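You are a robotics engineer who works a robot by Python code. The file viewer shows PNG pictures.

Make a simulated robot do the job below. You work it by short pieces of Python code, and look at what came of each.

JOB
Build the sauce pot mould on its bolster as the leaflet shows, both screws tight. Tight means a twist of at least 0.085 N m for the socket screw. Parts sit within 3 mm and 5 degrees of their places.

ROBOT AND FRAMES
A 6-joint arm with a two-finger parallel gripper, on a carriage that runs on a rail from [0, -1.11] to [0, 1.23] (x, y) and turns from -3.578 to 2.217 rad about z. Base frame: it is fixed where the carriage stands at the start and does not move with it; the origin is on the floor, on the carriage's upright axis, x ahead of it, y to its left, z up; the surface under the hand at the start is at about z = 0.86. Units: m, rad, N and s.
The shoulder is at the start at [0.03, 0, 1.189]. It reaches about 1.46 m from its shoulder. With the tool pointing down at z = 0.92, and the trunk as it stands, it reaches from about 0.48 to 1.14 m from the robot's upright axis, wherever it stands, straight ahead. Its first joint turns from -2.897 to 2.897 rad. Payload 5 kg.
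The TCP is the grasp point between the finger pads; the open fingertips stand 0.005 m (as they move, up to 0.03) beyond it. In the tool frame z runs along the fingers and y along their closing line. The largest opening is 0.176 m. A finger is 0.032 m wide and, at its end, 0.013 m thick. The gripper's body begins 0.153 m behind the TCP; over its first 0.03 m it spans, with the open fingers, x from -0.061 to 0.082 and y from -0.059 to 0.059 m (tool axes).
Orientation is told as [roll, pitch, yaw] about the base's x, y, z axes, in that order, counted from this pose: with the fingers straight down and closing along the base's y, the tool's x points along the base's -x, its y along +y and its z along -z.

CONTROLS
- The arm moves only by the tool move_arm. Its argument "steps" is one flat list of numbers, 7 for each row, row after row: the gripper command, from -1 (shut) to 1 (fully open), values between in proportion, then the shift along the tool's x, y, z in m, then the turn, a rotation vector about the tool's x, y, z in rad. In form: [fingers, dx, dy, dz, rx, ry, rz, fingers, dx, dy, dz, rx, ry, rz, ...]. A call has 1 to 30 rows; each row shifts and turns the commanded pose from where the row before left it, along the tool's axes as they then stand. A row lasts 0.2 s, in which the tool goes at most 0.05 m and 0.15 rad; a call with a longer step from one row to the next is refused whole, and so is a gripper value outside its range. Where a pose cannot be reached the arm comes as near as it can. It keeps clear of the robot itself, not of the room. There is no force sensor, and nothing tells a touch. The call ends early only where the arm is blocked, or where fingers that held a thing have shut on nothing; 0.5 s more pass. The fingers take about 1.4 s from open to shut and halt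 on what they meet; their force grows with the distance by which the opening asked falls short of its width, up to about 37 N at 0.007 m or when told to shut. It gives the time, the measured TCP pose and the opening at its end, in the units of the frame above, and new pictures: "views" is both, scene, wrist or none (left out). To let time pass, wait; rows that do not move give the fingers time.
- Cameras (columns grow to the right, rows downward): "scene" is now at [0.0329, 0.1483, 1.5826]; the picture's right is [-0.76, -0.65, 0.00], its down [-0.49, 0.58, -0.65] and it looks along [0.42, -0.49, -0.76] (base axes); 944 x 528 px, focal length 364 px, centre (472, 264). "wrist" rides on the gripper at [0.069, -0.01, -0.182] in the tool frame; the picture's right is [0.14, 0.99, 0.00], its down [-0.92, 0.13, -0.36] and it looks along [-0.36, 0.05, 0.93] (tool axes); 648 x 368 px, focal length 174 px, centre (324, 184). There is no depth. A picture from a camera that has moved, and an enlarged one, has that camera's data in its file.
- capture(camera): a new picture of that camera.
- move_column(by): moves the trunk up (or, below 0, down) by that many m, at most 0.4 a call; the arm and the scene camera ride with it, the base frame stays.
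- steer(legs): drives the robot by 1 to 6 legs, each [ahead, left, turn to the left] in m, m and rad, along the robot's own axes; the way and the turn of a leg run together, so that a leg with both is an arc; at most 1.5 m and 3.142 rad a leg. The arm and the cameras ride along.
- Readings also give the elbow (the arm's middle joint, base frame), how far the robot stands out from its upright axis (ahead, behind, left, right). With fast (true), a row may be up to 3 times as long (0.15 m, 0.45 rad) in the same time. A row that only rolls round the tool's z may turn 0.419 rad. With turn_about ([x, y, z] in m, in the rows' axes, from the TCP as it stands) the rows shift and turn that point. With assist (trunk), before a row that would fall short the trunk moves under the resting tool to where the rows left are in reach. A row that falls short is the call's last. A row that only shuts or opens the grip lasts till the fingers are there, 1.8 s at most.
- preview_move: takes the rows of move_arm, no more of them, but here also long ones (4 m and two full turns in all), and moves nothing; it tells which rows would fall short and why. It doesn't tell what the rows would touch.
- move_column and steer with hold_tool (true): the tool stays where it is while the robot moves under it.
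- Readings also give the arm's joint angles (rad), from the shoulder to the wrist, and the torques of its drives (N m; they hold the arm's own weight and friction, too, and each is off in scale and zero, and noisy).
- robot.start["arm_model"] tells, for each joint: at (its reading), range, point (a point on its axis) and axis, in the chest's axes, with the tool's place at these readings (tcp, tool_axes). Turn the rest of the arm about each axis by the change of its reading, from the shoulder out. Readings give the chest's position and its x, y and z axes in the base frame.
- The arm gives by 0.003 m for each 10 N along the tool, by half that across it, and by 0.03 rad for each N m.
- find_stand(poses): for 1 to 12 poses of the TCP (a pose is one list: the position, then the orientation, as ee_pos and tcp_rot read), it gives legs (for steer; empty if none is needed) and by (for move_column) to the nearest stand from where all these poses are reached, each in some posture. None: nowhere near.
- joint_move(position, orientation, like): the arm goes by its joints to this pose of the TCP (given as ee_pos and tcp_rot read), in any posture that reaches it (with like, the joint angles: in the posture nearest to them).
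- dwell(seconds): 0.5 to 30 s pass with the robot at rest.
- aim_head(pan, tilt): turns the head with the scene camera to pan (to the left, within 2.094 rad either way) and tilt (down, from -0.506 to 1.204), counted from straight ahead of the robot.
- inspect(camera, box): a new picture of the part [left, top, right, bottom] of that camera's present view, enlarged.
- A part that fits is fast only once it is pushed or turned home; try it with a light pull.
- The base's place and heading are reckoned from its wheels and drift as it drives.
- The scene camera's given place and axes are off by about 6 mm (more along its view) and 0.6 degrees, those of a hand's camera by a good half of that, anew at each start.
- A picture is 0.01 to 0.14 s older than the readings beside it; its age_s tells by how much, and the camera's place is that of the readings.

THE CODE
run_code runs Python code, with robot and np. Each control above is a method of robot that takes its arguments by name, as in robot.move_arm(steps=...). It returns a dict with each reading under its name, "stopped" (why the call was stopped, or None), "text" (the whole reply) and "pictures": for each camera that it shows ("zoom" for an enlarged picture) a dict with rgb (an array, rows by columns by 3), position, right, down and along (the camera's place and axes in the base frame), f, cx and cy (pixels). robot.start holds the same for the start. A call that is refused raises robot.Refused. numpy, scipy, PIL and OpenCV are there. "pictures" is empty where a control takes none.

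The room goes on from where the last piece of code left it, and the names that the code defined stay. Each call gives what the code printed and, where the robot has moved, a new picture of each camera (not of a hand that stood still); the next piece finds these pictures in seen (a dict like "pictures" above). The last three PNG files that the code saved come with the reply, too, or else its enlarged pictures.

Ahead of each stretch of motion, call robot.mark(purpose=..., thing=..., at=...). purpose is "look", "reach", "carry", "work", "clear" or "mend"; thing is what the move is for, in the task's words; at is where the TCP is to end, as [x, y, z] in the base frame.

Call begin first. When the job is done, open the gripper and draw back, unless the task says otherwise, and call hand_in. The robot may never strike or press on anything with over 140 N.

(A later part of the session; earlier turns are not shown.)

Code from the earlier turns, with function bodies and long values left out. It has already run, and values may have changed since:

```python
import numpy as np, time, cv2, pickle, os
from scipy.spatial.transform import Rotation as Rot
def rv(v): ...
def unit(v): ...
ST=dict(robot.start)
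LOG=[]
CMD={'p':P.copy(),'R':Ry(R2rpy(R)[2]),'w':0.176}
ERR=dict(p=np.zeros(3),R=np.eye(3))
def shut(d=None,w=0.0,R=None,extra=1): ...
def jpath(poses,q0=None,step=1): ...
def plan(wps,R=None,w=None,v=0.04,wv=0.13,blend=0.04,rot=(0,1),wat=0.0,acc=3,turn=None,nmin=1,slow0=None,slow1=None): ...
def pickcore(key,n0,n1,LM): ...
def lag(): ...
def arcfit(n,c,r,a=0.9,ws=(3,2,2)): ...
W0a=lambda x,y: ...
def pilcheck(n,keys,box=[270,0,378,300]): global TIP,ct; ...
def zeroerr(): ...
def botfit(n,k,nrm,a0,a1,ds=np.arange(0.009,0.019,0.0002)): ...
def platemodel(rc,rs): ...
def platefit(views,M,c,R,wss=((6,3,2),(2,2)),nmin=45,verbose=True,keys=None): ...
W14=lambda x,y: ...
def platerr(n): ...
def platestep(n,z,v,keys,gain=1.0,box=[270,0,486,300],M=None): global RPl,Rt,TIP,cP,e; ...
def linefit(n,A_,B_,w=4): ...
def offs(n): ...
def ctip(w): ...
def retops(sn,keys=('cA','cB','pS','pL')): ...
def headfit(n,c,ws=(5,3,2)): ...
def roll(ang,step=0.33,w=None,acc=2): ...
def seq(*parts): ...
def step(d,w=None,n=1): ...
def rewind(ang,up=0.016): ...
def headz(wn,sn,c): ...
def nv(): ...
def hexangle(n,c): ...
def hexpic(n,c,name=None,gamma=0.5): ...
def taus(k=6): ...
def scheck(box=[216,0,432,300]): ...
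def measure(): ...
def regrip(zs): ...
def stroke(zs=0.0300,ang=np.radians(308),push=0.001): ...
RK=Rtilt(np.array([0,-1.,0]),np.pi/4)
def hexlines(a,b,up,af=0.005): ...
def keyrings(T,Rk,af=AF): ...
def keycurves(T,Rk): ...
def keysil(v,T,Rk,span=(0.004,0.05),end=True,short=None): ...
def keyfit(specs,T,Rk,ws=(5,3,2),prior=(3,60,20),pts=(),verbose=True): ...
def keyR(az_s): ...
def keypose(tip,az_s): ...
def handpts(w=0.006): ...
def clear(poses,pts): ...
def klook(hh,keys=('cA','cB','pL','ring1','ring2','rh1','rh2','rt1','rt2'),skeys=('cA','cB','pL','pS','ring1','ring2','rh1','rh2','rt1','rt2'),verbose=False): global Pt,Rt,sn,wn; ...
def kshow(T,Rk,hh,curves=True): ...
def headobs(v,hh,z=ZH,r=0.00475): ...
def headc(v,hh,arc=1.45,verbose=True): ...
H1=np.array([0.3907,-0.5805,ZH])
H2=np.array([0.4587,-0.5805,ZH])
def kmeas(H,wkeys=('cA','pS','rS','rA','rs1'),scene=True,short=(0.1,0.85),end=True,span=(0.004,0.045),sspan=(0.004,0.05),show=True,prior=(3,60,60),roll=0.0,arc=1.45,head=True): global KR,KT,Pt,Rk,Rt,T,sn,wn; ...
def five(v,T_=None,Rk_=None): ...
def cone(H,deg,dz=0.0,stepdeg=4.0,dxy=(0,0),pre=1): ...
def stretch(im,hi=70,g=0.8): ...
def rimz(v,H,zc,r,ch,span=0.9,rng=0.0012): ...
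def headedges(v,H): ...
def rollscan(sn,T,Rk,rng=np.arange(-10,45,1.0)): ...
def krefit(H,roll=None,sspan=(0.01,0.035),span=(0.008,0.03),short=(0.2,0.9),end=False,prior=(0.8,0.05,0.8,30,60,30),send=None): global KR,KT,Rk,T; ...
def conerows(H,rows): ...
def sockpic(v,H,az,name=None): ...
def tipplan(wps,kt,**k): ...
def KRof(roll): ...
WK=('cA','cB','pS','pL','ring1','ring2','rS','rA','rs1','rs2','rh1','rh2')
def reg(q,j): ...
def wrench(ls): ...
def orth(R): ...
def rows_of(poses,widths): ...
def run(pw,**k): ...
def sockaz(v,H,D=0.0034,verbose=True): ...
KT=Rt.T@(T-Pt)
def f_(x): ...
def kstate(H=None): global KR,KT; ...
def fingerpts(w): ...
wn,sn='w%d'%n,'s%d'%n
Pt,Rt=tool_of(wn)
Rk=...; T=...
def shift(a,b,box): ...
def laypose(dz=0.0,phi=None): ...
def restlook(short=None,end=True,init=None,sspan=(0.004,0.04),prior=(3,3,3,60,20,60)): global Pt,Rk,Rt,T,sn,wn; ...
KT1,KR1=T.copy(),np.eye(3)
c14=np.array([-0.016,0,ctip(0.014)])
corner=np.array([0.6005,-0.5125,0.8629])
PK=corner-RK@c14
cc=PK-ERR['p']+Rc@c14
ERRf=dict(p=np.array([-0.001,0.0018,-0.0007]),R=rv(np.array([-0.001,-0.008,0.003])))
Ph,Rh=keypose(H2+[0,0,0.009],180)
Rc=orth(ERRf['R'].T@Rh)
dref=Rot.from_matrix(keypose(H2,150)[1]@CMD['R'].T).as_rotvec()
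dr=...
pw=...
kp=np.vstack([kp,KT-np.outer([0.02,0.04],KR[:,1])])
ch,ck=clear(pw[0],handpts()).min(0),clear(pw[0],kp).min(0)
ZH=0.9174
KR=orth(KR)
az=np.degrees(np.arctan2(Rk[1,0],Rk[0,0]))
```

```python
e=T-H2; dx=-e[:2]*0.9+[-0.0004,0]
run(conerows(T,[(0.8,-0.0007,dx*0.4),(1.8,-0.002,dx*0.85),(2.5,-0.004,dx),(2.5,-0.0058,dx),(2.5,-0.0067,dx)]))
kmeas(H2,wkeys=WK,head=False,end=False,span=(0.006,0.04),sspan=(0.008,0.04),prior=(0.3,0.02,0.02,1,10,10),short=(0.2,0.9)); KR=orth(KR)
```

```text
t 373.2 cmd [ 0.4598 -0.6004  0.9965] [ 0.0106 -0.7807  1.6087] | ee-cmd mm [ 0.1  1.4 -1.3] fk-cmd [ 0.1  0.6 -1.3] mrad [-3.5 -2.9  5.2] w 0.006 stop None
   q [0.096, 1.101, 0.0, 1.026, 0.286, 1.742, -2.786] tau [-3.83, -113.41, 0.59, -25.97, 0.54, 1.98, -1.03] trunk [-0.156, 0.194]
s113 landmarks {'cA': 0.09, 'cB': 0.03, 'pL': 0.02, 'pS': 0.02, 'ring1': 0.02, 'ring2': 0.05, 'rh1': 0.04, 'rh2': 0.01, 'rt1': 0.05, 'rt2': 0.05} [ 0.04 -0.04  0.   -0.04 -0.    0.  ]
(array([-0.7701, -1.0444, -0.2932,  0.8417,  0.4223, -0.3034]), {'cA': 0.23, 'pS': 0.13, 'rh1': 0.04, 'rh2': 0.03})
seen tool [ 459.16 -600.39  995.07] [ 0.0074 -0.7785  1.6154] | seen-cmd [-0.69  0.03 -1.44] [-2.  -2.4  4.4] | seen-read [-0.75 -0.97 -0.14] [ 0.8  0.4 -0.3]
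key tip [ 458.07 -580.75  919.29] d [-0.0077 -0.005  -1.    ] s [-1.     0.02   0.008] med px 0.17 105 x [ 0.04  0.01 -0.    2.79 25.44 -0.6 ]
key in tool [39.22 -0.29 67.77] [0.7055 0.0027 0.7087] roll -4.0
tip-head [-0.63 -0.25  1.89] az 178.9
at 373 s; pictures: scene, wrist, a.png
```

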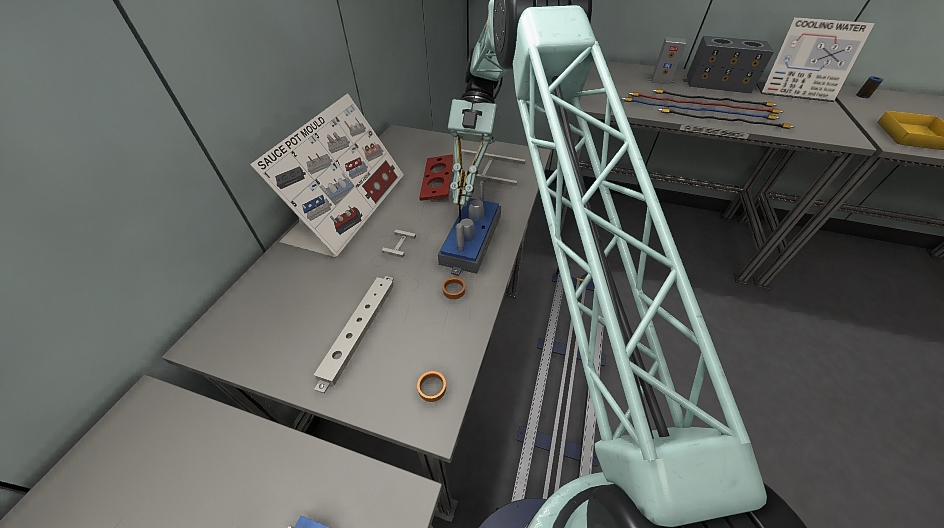

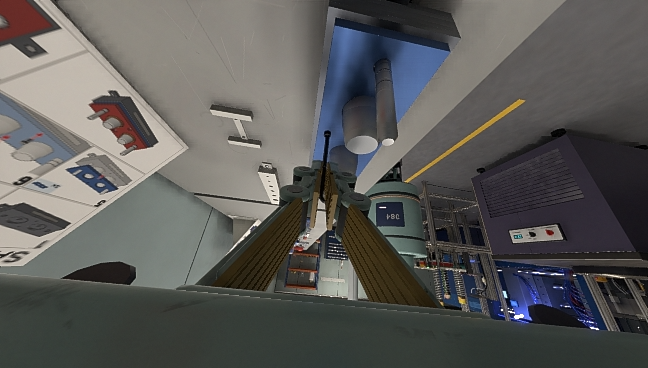

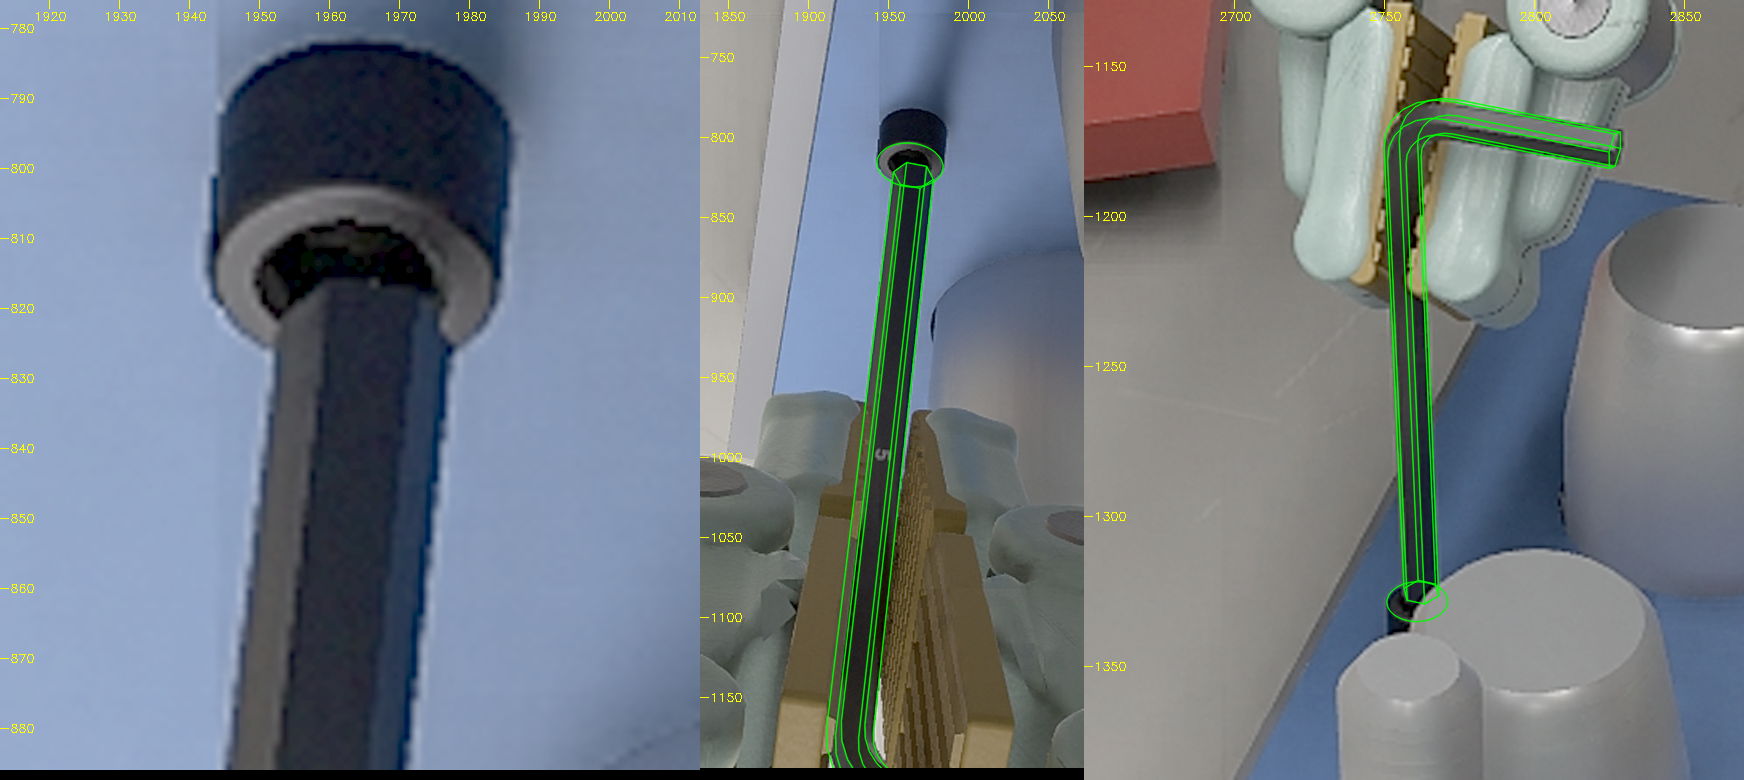

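```python
e=T-H2; dx=-e[:2]*0.8
pw=seq(lambda:conerows(T,[(0,-z,dx) for z in (0.0006,0.0018,0.0032,0.0046,0.0056,0.0059)]),lambda:cone(H2,-40,pre=0,stepdeg=4))
rows=np.array(rows_of(*pw)); print(abs(rows[:,1:4]).max(),abs(rows[:,4:]).max()); assert abs(rows[:,1:4]).max()<0.002
robot.mark(purpose='work',thing='socket screw',at=[float(x) for x in pw[0][-1][0]])
run(pw); wrench(LOG[-1:])
KT=np.array([0.0392,-0.0003,0.0678]); KR=KRof(30)
kmeas(H2,wkeys=WK,head=False,end=False,span=(0.02,0.035),sspan=(0.012,0.04),prior=(0.8,0.05,0.8,12,0.5,12),short=None,show=False); krefit(H2,span=(0.02,0.035),sspan=(0.012,0.04),short=(0.15,0.8),prior=(0.5,0.3,0.5,12,60,12)); kstate(); kshow(T,Rk,H2)
```

```text
0.00134815 0.04872739
t 377.0 cmd [ 0.4475 -0.5962  0.9906] [ 0.0118 -0.7787  0.9098] | ee-cmd mm [ 0.   0.4 -0.6] fk-cmd [ 0.3 -0.5 -1.2] mrad [ 3.9 -6.3  2.6] w 0.005 stop None
   q [0.236, 0.949, 0.0, 1.421, 0.641, 1.342, -2.503] tau [-4.95, -104.56, 1.08, -23.48, 1.0, 1.45, -0.93] trunk [-0.156, 0.194]
377.0 ext [-0.9  -0.27 -0.23  0.03] F,Mcw [ 0.546  1.158 -2.849  0.022]
s114 landmarks {'cB': 0.1, 'pL': 0.1, 'ring1': 0.02, 'ring2': 0.06, 'rh1': 0.03, 'rh2': 0.01, 'rt1': 0.06, 'rt2': 0.04} [-0.03 -0.08 -0.04 -0.    0.01 -0.05]
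(array([-0.7599, -1.1287, -0.5008,  0.8997, -0.0194,  1.3537]), {'cA': 0.08, 'cB': 0.29, 'pS': 0.16, 'pL': 0.25, 'ring1': 0.04, 'rS': 0.36, 'rA': 0.17, 'rs1': 0.04})
seen tool [ 446.69 -597.19  989.34] [ 0.0089 -0.7862  0.9161] | seen-cmd [-0.77 -0.95 -1.27] [ 4.7 -6.2  4.3] | seen-read [-0.95 -0.93 -0.37] [ 0.9 -0.   1.4]
key tip [ 458.66 -580.61  913.7 ] d [-0.0061  0.0122 -0.9999] s [-0.992  0.124  0.008] med px 0.12 86 x [ 0.18 -0.   -0.28 -5.04 -0.01 -4.  ]
key in tool [39.09 -0.   67.91] [0.7034 0.006  0.7108] roll 30.0
tip-head [-0.04 -0.11 -3.7 ] az 172.9
key tip [ 458.68 -580.65  913.21] d [-0.0056  0.0106 -0.9999] s [-0.991  0.133  0.007] med px 0.15 106 x [  -0.03    0.49    0.03    1.44 -166.07    0.9 ]
scan -10.0 key in tool [39.45 -0.04 68.24] [0.7041 0.0046 0.7101] roll 29.5
tip-head [-0.02 -0.15 -4.19] az 172.4
key in tool [39.45 -0.04 68.24] [0.7041 0.0046 0.7101] roll 29.5 az 172.4 depth in pad corner 10.8 grip from tip 67.9
at 377 s; pictures: scene, wrist, a.png
```

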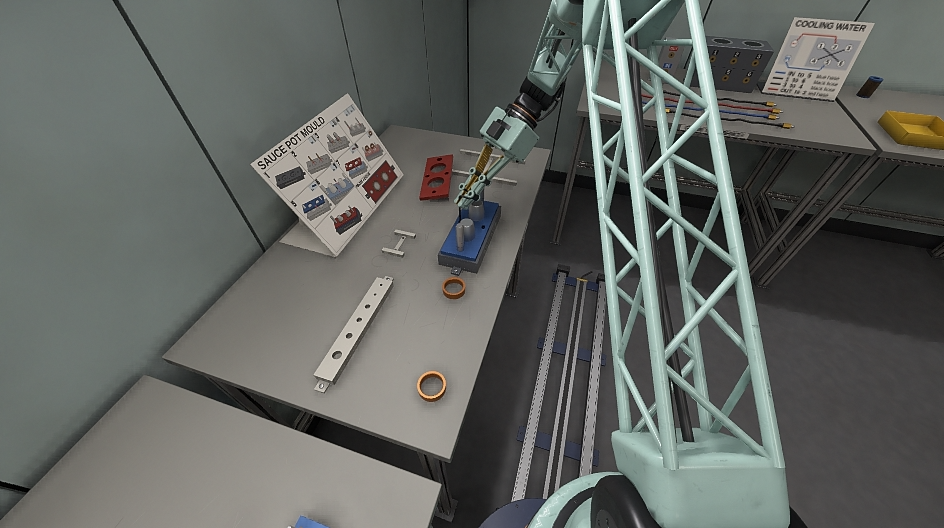

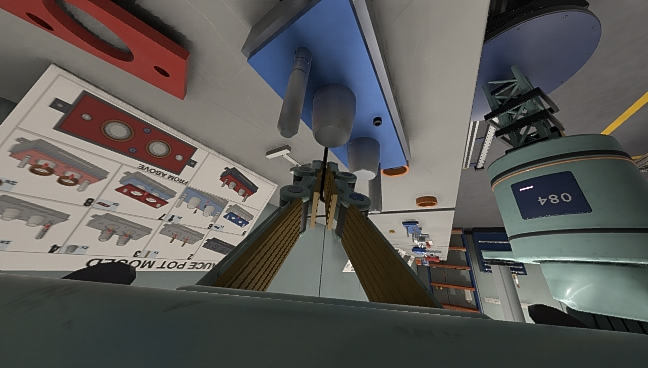

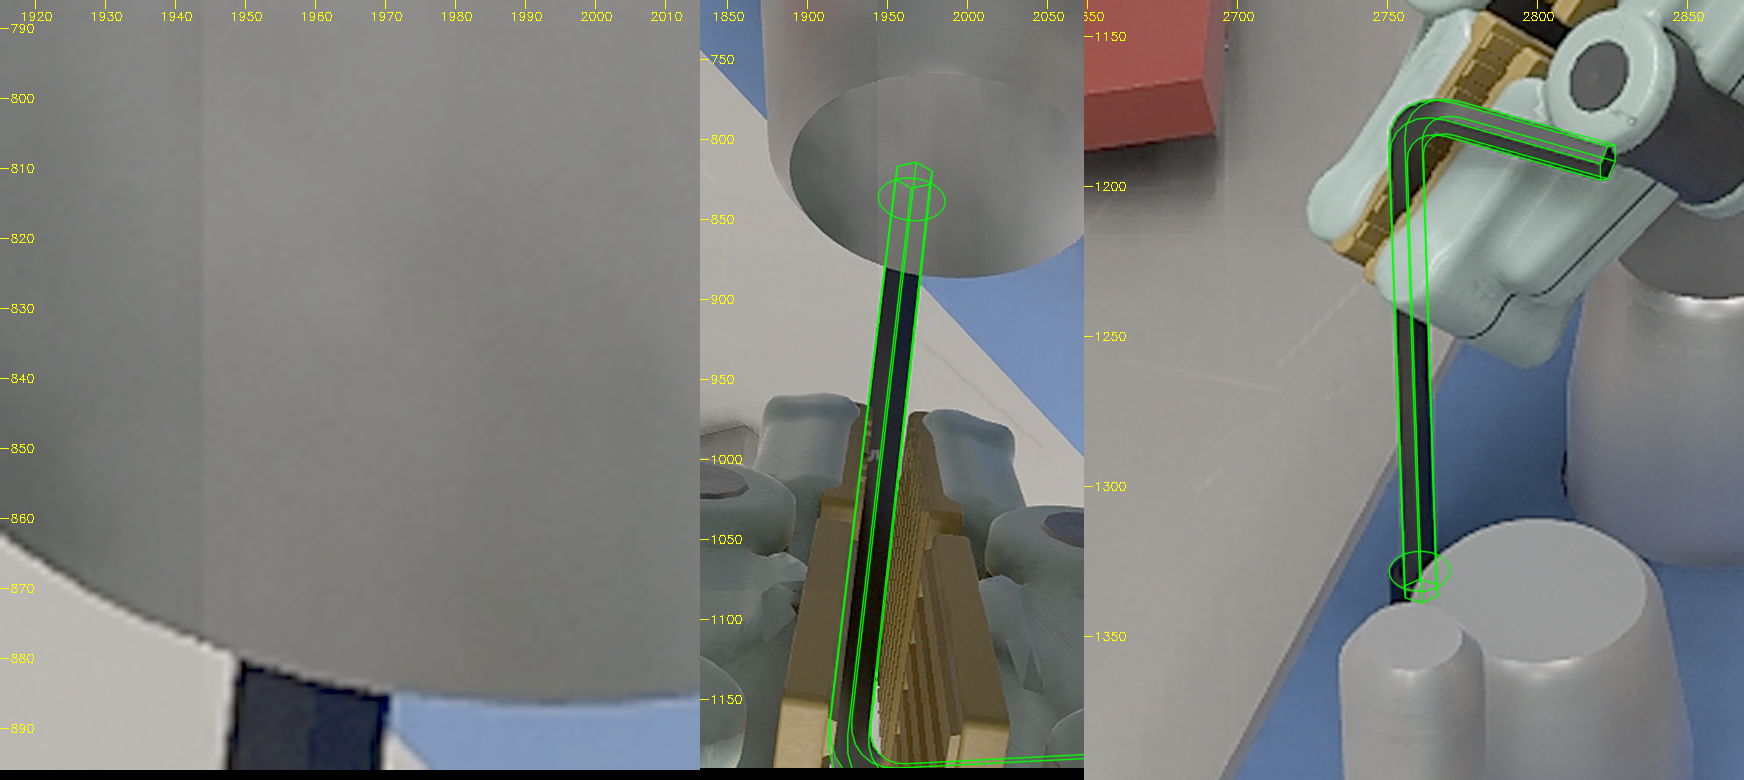

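```python
def pull(H,deg,dxy=(0,0),k=2,roll=3,**kw):
    global KT,KR
    pw=cone(H,deg,pre=0,stepdeg=2.5,dxy=dxy); rows=np.array(rows_of(*pw)); assert abs(rows[:,1:4]).max()<0.002
    robot.mark(purpose='work',thing='socket screw',at=[float(x) for x in pw[0][-1][0]])
    run(pw)
    if k: taus(k)
    for l in LOG[-k-1:]: wrench([l])
    wrench(LOG[-k-1:])
    kmeas(H,wkeys=WK,head=False,end=False,span=(0.02,0.035),sspan=(0.012,0.036),prior=(0.8,0.05,0.8,12,0.5,12),short=None,show=False); krefit(H,roll=roll,span=(0.02,0.035),sspan=(0.012,0.036),short=(0.1,0.7),prior=(0.5,0.1,0.5,12,60,12)); kstate(); kshow(T,Rk,H)
pull(H2,-12,dxy=(-0.0002,0.0002))
```

```text
t 378.5 cmd [ 0.4441 -0.5932  0.9906] [ 0.0095 -0.7784  0.7019] | ee-cmd mm [-0.2  0.6 -0.5] fk-cmd [ 1.3  1.  -1.8] mrad [  2.2 -11.9   7.1] w 0.0057 stop None
   q [0.265, 0.895, 0.0, 1.564, 0.768, 1.199, -2.475] tau [-5.77, -99.96, 0.81, -22.16, 0.87, 1.99, -0.69] trunk [-0.156, 0.194]
[[ -4.18  -98.69    0.2   -21.29    0.53    2.     -0.58    5.7    -2.471]
 [ -4.4   -99.11    0.6   -20.55    0.69    1.8    -0.71    5.7    -2.471]]
mean [ -4.29  -98.9     0.4   -20.92    0.61    1.9    -0.645   5.7    -2.471] twist 0.31199999999999994 +- 0.06499999999999999
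378.5 ext [-1.72 -0.41  0.35  0.27] F,Mcw [ 0.684  3.319 -3.438  0.262]
379.0 ext [-0.13 -0.75  0.36  0.38] F,Mcw [-1.281  2.936 -2.319  0.362]
379.5 ext [-0.35 -0.59  0.16  0.25] F,Mcw [-0.65   2.197 -2.379  0.232]
378.5 ext [-0.73 -0.58  0.29  0.3 ] F,Mcw [-0.417  2.819 -2.713  0.285]
s115 landmarks {'cB': 0.01, 'pL': 0.02, 'ring1': 0.03, 'ring2': 0.05, 'rh1': 0.03, 'rh2': 0.01, 'rt1': 0.03, 'rt2': 0.05} [ 0.03 -0.06 -0.   -0.03 -0.01  0.  ]
(array([-0.3963, -0.3595, -0.5353,  0.8301,  0.0966,  0.7732]), {'cA': 0.09, 'cB': 0.34, 'pS': 0.19, 'pL': 0.23, 'ring1': 0.06, 'rS': 0.25, 'rA': 0.1, 'rs1': 0.11, 'rs2': 0.14, 'rh1': 0.25})
seen tool [ 443.93 -593.1   989.31] [ 0.0039 -0.7861  0.7152] | seen-cmd [-0.13  0.08 -1.31] [ 1.9 -8.5  9.3] | seen-read [-0.5  -0.2  -0.45] [0.8 0.1 0.8]
key tip [ 458.79 -580.55  913.16] d [-0.0075 -0.0029 -1.    ] s [-0.944  0.331  0.006] med px 0.4 86 x [ 0.04 -0.    1.09 13.15  0.   -2.26]
key in tool [40.14 -0.54 67.56] [0.7129 0.0001 0.7012] roll 29.5
tip-head [ 0.09 -0.05 -4.24] az 160.7
key tip [ 458.69 -580.54  913.18] d [-0.011  -0.0047 -0.9999] s [-0.984  0.181  0.01 ] med px 0.16 104 x [   0.1    -0.01    0.01    2.56 -103.7    -2.95]
scan 3 key in tool [40.18 -0.46 67.51] [0.7156 0.001  0.6985] roll 38.5
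tip-head [-0.01 -0.04 -4.22] az 169.6
key in tool [40.18 -0.46 67.51] [0.7156 0.001  0.6985] roll 38.5 az 169.6 depth in pad corner 10.7 grip from tip 68.1
at 380 s; pictures: scene, wrist, a.png
```

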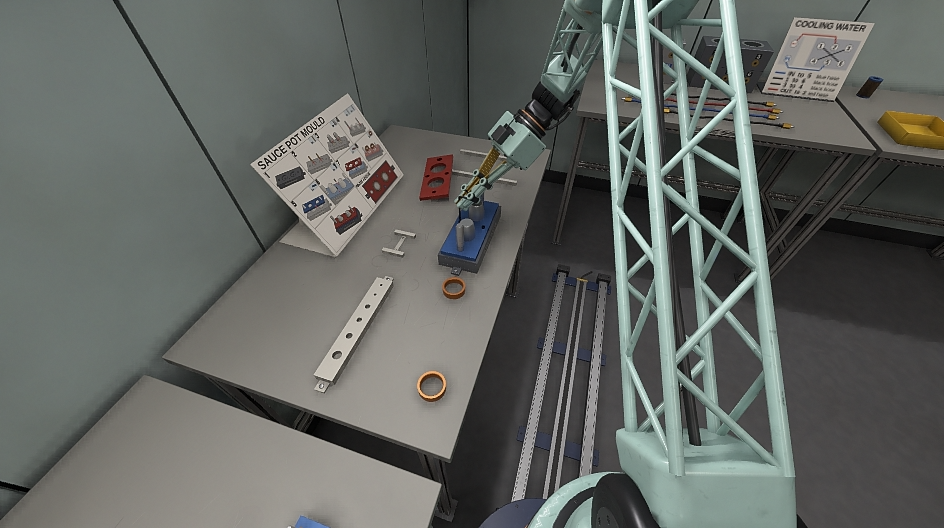

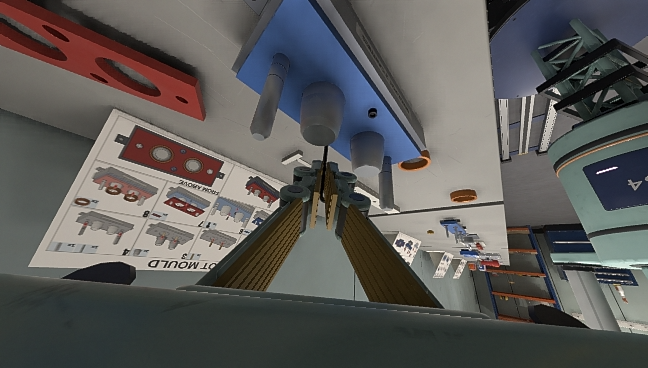

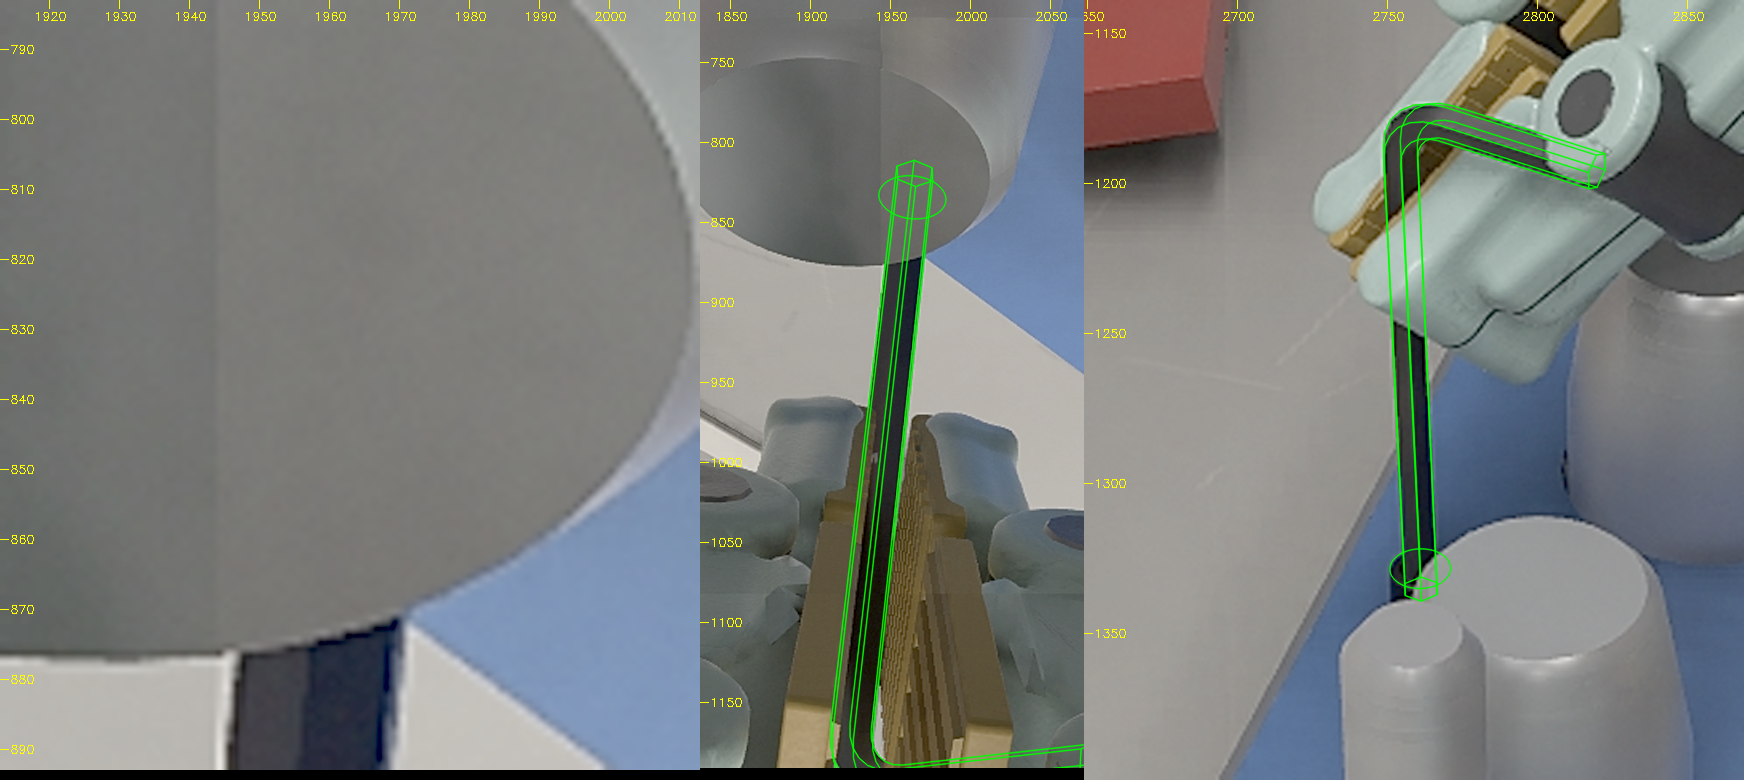

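```python
KT=np.array([0.0399,-0.0003,0.0677]); dK=unit([0.711,0,0.703]); nK=unit(np.cross([0,1,0],dK)); KR=KRof(31)
ERRf=dict(p=np.array([-0.0005,-0.0002,-0.0012]),R=rv(np.array([0.001,-0.004,0.003])))
Ph,Rh=keypose(H1+[0,0,0.008],185.5); Rc=orth(ERRf['R'].T@Rh); tipc=Ph-ERRf['p']+Rc@KT
pw=seq(lambda:conerows(H2,[(1.5,0.0),(4,0.0),(6.5,0.0004),(8,0.002),(8.5,0.005)]),
       lambda:tipplan([np.r_[H2[:2],0.938],np.r_[tipc[:2],0.938],tipc],KT,R=Rc,v=0.014,wv=0.1,rot=(0.1,0.9),blend=0.012,slow0=(0.002,0.004)))
rows=np.array(rows_of(*pw)); kp=keyrings(KT,KR).mean(1); kp=np.vstack([kp,KT-np.outer([0.02,0.04],KR[:,1])])
ch,ck=clear(pw[0],handpts()).min(0),clear(pw[0],kp).min(0); print(len(pw[0]),np.round(ch,3),np.round(ck,3),abs(rows[:,1:4]).max()); assert min(ch.min(),ck.min())>0.012
robot.mark(purpose='carry',thing='hex key',at=[float(x) for x in Ph-[0,0,0.012]])
run(pw)
kmeas(H1,wkeys=WK,head=True,end=True,span=(0.004,0.03),sspan=(0.004,0.036),prior=(1,1,1,20,60,20),short=(0.15,0.8)); kstate(); print(sockaz(wn,H1))
```

```text
15 [0.069 0.031 0.022 0.02  0.303 0.099] [0.079 0.091 0.024 0.024 0.287 0.055] 0.01029717
t 383.0 cmd [ 0.3823 -0.5983  1.0026] [ 0.0045 -0.7884  1.1195] | ee-cmd mm [-1.4  0.6 -0.9] fk-cmd [-0.1  0.2 -1.7] mrad [-0.3 -4.6  1.5] w 0.0057 stop None
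   q [0.272, 0.96, 0.0, 1.365, 0.499, 1.473, -2.63] tau [-4.15, -104.62, 0.42, -23.74, 1.25, 1.71, -1.07] trunk [-0.156, 0.194]
s116 landmarks {'cA': 0.2, 'cB': 0.02, 'pL': 0.02, 'pS': 0.12, 'ring1': 0.01, 'ring2': 0.02, 'rh1': 0.05, 'rh2': 0.01, 'rt1': 0.05, 'rt2': 0.05} [ 0.05 -0.04 -0.03 -0.01 -0.    0.09]
(array([ 0.6676, -0.6111, -0.7283,  1.7662,  0.6457,  1.0414]), {'cA': 0.19, 'pS': 0.12, 'pL': 0.08, 'rS': 0.04})
  outer [-0.01 -0.01  0.  ] 73 chamfer [-0.04 -0.12  0.  ] 6.41 66
seen tool [ 382.   -598.23 1000.79] [ 0.0002 -0.7911  1.1243] | seen-cmd [-0.28  0.07 -1.78] [ 1.1 -3.9  1.8] | seen-read [ 0.47 -0.34 -0.49] [1.8 0.6 1. ]
key tip [ 390.98 -579.95  925.17] d [-0.0053 -0.0021 -1.    ] s [-0.993 -0.118  0.005] med px 0.08 119 x [ -0.08  -0.35  -0.28   1.69 -23.33  -5.36]
key in tool [39.46 -0.22 67.66] [0.7141 0.0037 0.7001] roll 32.3
tip-head [0.28 0.55 7.77] az -173.2
key in tool [39.46 -0.22 67.66] [0.7141 0.0037 0.7001] roll 32.3 az -173.2 depth in pad corner 10.2 grip from tip 67.6
(5, 5.5)
at 383 s; pictures: scene, wrist, a.png
```

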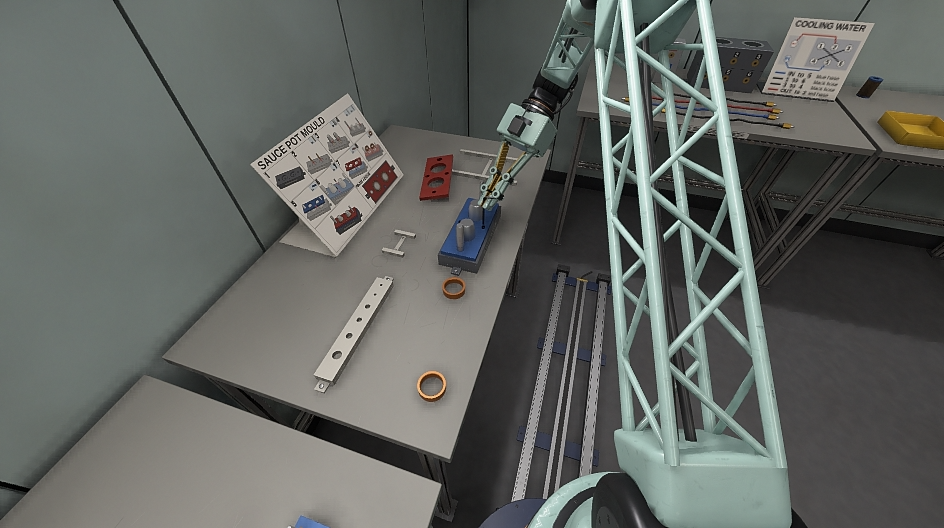

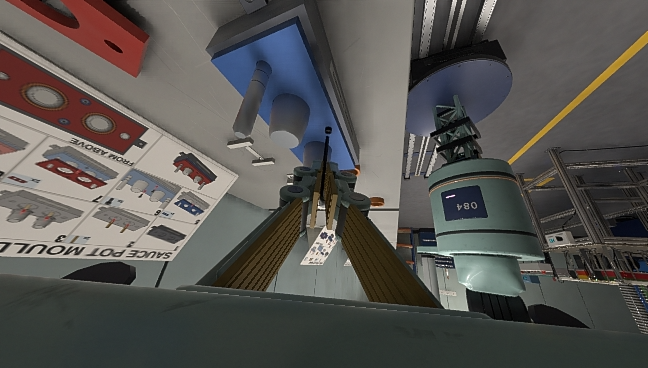

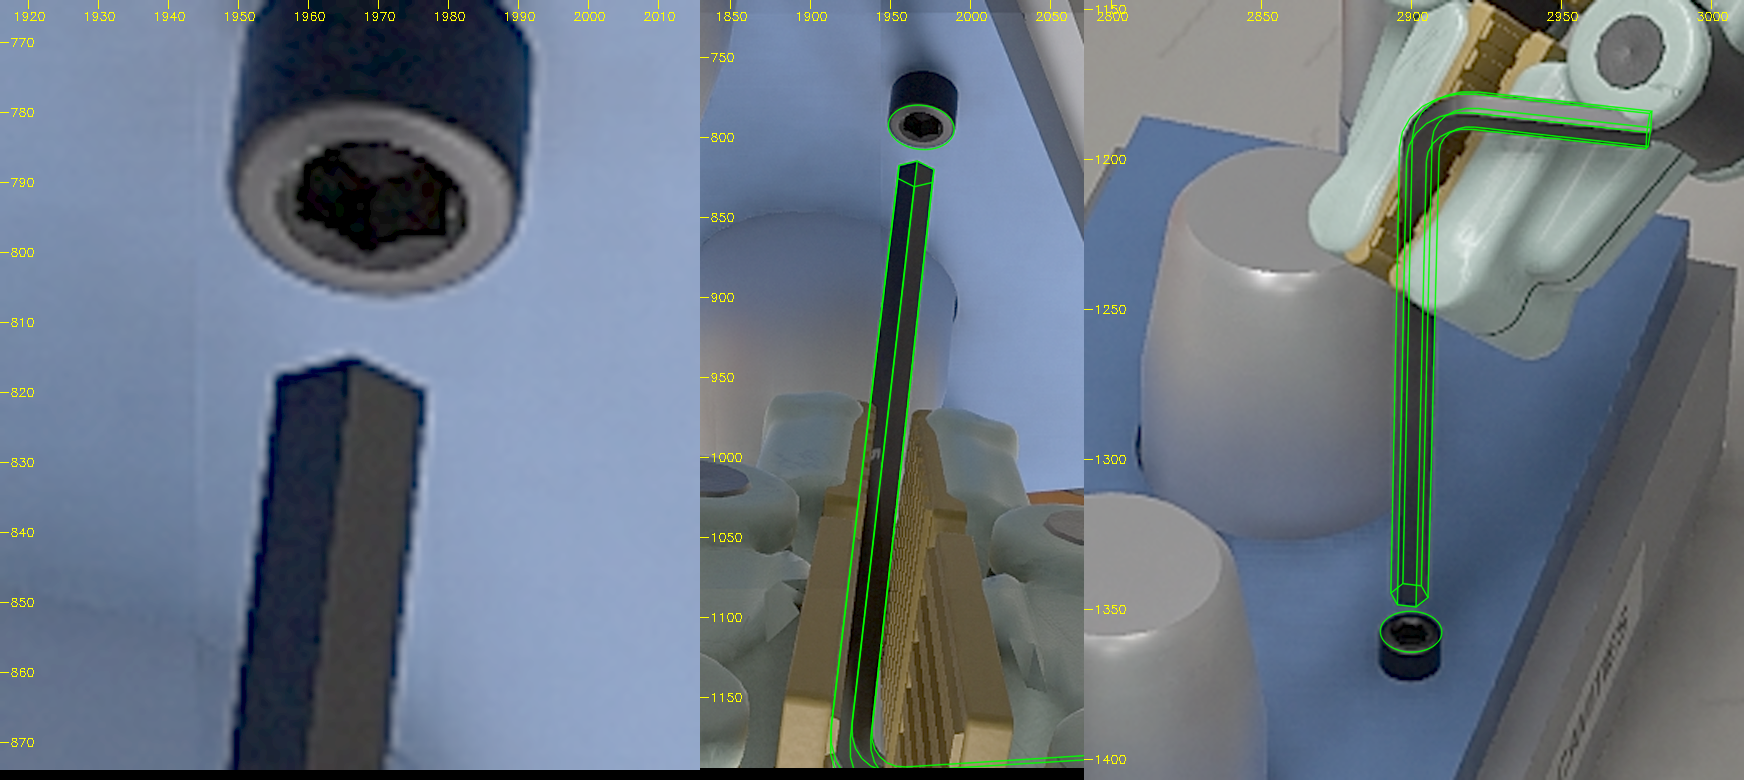

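```python
e=T-H1; dx=-e[:2]*0.8
run(conerows(T,[(0,-z,dx) for z in (0.0008,0.0028,0.005,0.007,0.0085,0.010,0.0113,0.0118)]))
kmeas(H1,wkeys=WK,head=False,end=False,span=(0.008,0.03),sspan=(0.01,0.036),prior=(0.5,0.1,0.5,20,60,20),short=(0.15,0.8)); kstate()
```

```text
t 385.0 cmd [ 0.3821 -0.5987  0.9908] [ 0.0045 -0.7884  1.1195] | ee-cmd mm [ 0.  -0.3 -1.2] fk-cmd [ 0.8  0.7 -1.6] mrad [ 6.8 -2.6  2.9] w 0.0057 stop None
   q [0.271, 0.976, 0.0, 1.36, 0.499, 1.47, -2.632] tau [-4.22, -105.9, 0.87, -24.83, 1.24, 0.99, -0.99] trunk [-0.156, 0.194]
s117 landmarks {'cB': 0.05, 'pL': 0.02, 'pS': 0.04, 'ring1': 0.03, 'ring2': 0.02, 'rh1': 0.05, 'rh2': 0.04, 'rt1': 0.08, 'rt2': 0.04} [ 0.01  0.04  0.05 -0.05 -0.    0.05]
(array([-0.4633, -0.6517,  0.3054, -0.8799,  0.1782, -0.6031]), {'cA': 0.06, 'pS': 0.05, 'rS': 0.02})
seen tool [ 382.11 -599.27  989.51] [ 0.0053 -0.7946  1.1211] | seen-cmd [ 0.06 -0.53 -1.26] [ 5.8 -2.2  2.2] | seen-read [-0.38 -0.76  0.15] [-0.9  0.2 -0.6]
key tip [ 390.57 -580.99  913.96] d [-0.0138 -0.0033 -0.9999] s [-0.994 -0.104  0.014] med px 0.13 104 x [ 0.42  0.    0.32  5.04 13.9  -7.41]
key in tool [39.8  -0.03 67.31] [0.7198 0.0073 0.6942] roll 31.5
tip-head [-0.13 -0.49 -3.44] az -174.0
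key in tool [39.8  -0.03 67.31] [0.7198 0.0073 0.6942] roll 31.5 az -174.0 depth in pad corner 10.2 grip from tip 67.7
at 385 s; pictures: scene, wrist, a.png
```

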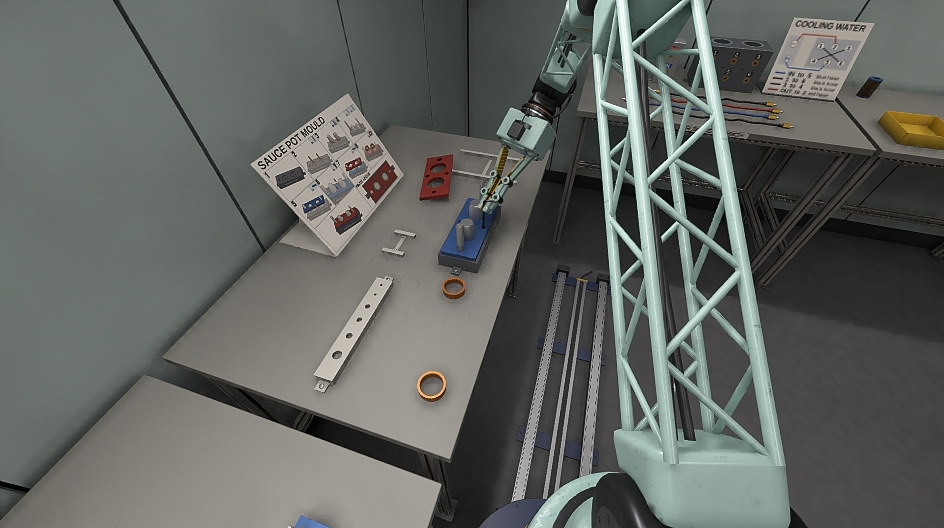

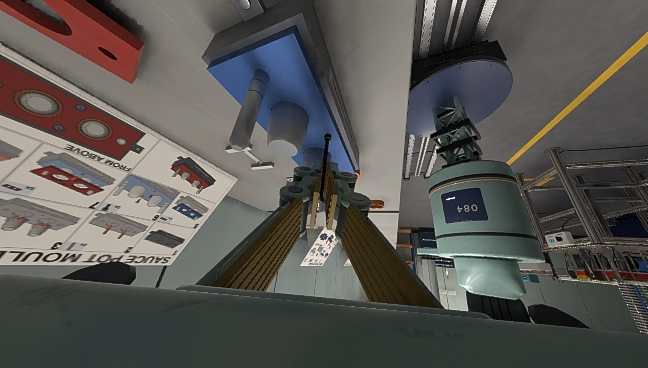

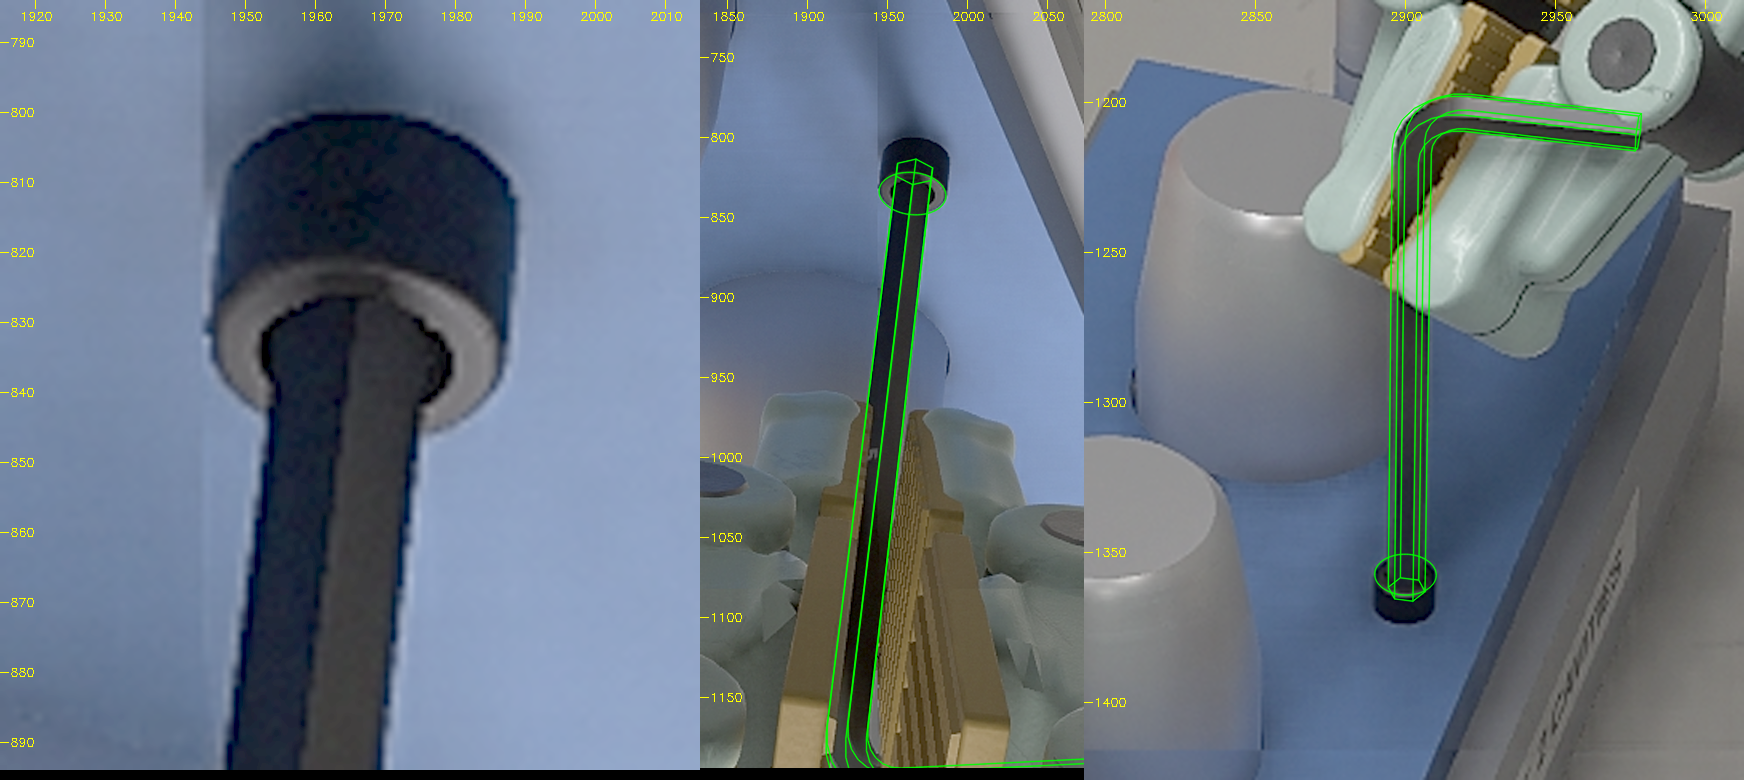

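```python
pull(H1,-21,dxy=(-0.0001,0.0003),roll=6)
```

```text
t 387.6 cmd [ 0.3758 -0.5941  0.9908] [ 0.0014 -0.789   0.7552] | ee-cmd mm [ 0.8  0.8 -2.5] fk-cmd [ 1.4  0.4 -0.9] mrad [ 2.  -6.1 10.9] w 0.0057 stop None
   q [0.337, 0.89, 0.0, 1.578, 0.7, 1.248, -2.546] tau [-1.17, -102.33, 1.19, -21.37, 0.88, 1.81, -0.96] trunk [-0.156, 0.194]
[[  -2.16  -101.94     0.6    -22.49     0.89     1.79    -0.91     5.7     -2.548]
 [  -2.09  -101.67     1.06   -22.85     0.84     1.8     -0.81     5.7     -2.55 ]]
mean [  -2.125 -101.805    0.83   -22.67     0.865    1.795   -0.86     5.7     -2.549] twist 0.09699999999999986 +- 0.04999999999999999
387.6 ext [ 2.88 -0.28  0.08 -0.  ] F,Mcw [-3.12  -2.098  3.984 -0.038]
388.1 ext [ 1.89 -0.26  0.06  0.05] F,Mcw [-2.168 -1.042  2.24   0.027]
388.6 ext [ 1.96 -0.31  0.06  0.15] F,Mcw [-2.328 -0.646  1.897  0.147]
387.6 ext [ 2.24 -0.28  0.07  0.06] F,Mcw [-2.54  -1.261  2.706  0.045]
s118 landmarks {'cA': 0.01, 'cB': 0.07, 'pL': 0.03, 'pS': 0.05, 'ring1': 0.04, 'ring2': 0.03, 'rh1': 0.04, 'rh2': 0.02, 'rt1': 0.07, 'rt2': 0.04} [-0.01 -0.04 -0.01 -0.02  0.03  0.  ]
(array([-0.087 , -0.599 ,  0.4292,  0.3695, -0.367 ,  0.0581]), {'cA': 0.1, 'pS': 0.11, 'ring1': 0.04, 'rS': 0.26, 'rA': 0.11, 'rs1': 0.03, 'rs2': 0.15})
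seen tool [ 376.11 -593.99  989.23] [-0.0047 -0.7958  0.7689] | seen-cmd [ 0.32  0.13 -1.54] [ 1.6 -7.8  9.3] | seen-read [-0.07 -0.56  0.52] [ 0.4 -0.4  0.1]
key tip [ 390.77 -580.78  913.71] d [-0.003  -0.0021 -1.    ] s [-0.968  0.252  0.002] med px 0.12 86 x [-0.03  0.    0.62 -1.71 -0.04  5.11]
key in tool [40.16 -0.38 66.94] [0.7169 0.0038 0.6972] roll 31.5
tip-head [ 0.07 -0.28 -3.69] az 165.4
key tip [ 390.69 -580.57  913.8 ] d [-0.0057  0.0038 -1.    ] s [-0.977  0.213  0.006] med px 0.23 106 x [ 0.11 -0.1  -0.2  -5.27 64.43 -3.68]
scan 6 key in tool [40.03 -0.18 66.94] [0.7154 0.0099 0.6986] roll 33.8
tip-head [-0.01 -0.07 -3.6 ] az 167.7
key in tool [40.03 -0.18 66.94] [0.7154 0.0099 0.6986] roll 33.9 az 167.7 depth in pad corner 11.0 grip from tip 67.5
at 389 s; pictures: scene, wrist, a.png
```

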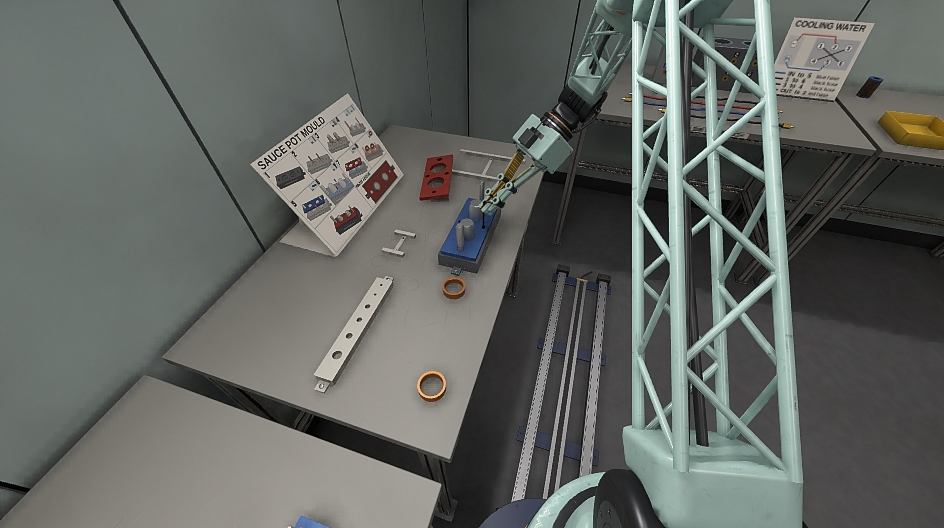

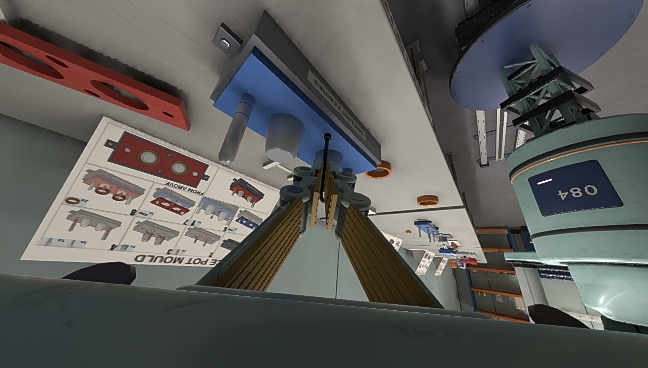

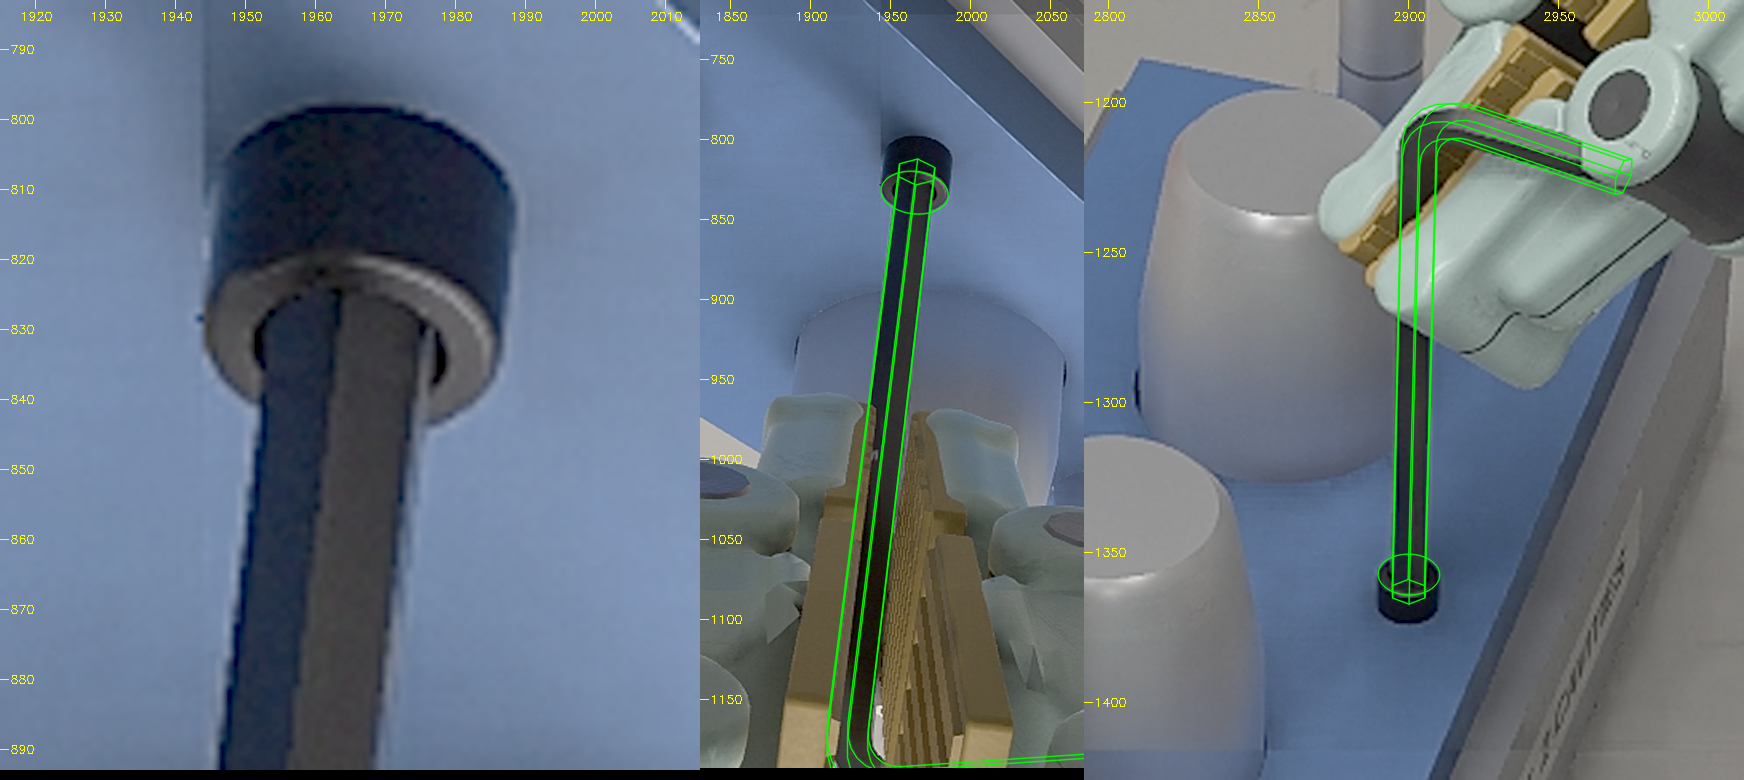

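```python
KT=np.array([0.0402,-0.0003,0.0672]); KR=KRof(37)
pull(H1,-6,dxy=(0.0003,0.0002),roll=3)
```

```text
t 389.6 cmd [ 0.3748 -0.5923  0.9908] [ 0.0004 -0.7886  0.6512] | ee-cmd mm [ 1.   0.6 -1.8] fk-cmd [ 0.4  0.5 -1.4] mrad [ 5.9 -9.7 19.1] w 0.0057 stop None
   q [0.353, 0.869, 0.0, 1.639, 0.763, 1.19, -2.536] tau [-1.26, -97.44, 0.43, -20.85, 0.55, 1.17, -0.79] trunk [-0.156, 0.194]
[[ -1.61  -96.59    1.01  -21.26    0.44    1.44   -0.59    5.7    -2.536]
 [ -2.25  -97.61    1.07  -21.74    0.17    1.19   -0.61    5.7    -2.536]]
mean [ -1.93  -97.1     1.04  -21.5     0.305   1.315  -0.6     5.7    -2.536] twist 0.357 +- 0.010000000000000009
389.6 ext [ 2.79 -0.6  -0.56  0.17] F,Mcw [-3.208 -1.271  0.571  0.182]
390.1 ext [ 2.44 -0.71 -0.29  0.37] F,Mcw [-3.224  0.246 -0.102  0.401]
390.6 ext [ 1.8  -0.98 -0.53  0.35] F,Mcw [-2.711  0.85  -2.382  0.359]
389.6 ext [ 2.34 -0.76 -0.46  0.29] F,Mcw [-3.049 -0.056 -0.639  0.314]
s119 landmarks {'cA': 0.02, 'cB': 0.09, 'pL': 0.05, 'pS': 0.05, 'ring1': 0.03, 'ring2': 0.03, 'rh1': 0.03, 'rh2': 0.02, 'rt1': 0.08, 'rt2': 0.04} [ 0.02 -0.04 -0.02  0.   -0.01 -0.01]
(array([-0.8249, -0.3984, -0.3684,  1.9825,  0.6104, -0.106 ]), {'cA': 0.06, 'ring1': 0.11, 'rS': 0.13, 'rA': 0.11, 'rs1': 0.05, 'rs2': 0.01})
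seen tool [ 374.58 -592.39  989.14] [-0.0019 -0.8005  0.6647] | seen-cmd [-0.18 -0.07 -1.63] [  6.  -10.4  11.8] | seen-read [-0.86 -0.26 -0.22] [ 2.   0.6 -0.1]
key tip [ 390.96 -580.83  913.49] d [ 0.0038 -0.0085 -1.    ] s [-0.966  0.259 -0.006] med px 0.29 86 x [-0.33 -0.    0.52 14.06  0.11 -0.9 ]
key in tool [40.35 -0.88 67.04] [ 0.7193 -0.0077  0.6947] roll 37.0
tip-head [ 0.26 -0.33 -3.91] az 165.0
key tip [ 390.88 -580.5   913.61] d [ 0.0014  0.0035 -1.    ] s [-0.964  0.264 -0.   ] med px 0.33 105 x [  0.14  -0.12  -0.3  -11.08  57.96  -5.17]
scan 3 key in tool [40.17 -0.57 67.06] [0.7155 0.0032 0.6986] roll 36.7
tip-head [ 0.18 -0.   -3.79] az 164.7
key in tool [40.17 -0.57 67.06] [0.7155 0.0032 0.6986] roll 36.7 az 164.7 depth in pad corner 11.0 grip from tip 67.7
at 391 s; pictures: scene, wrist, a.png
```

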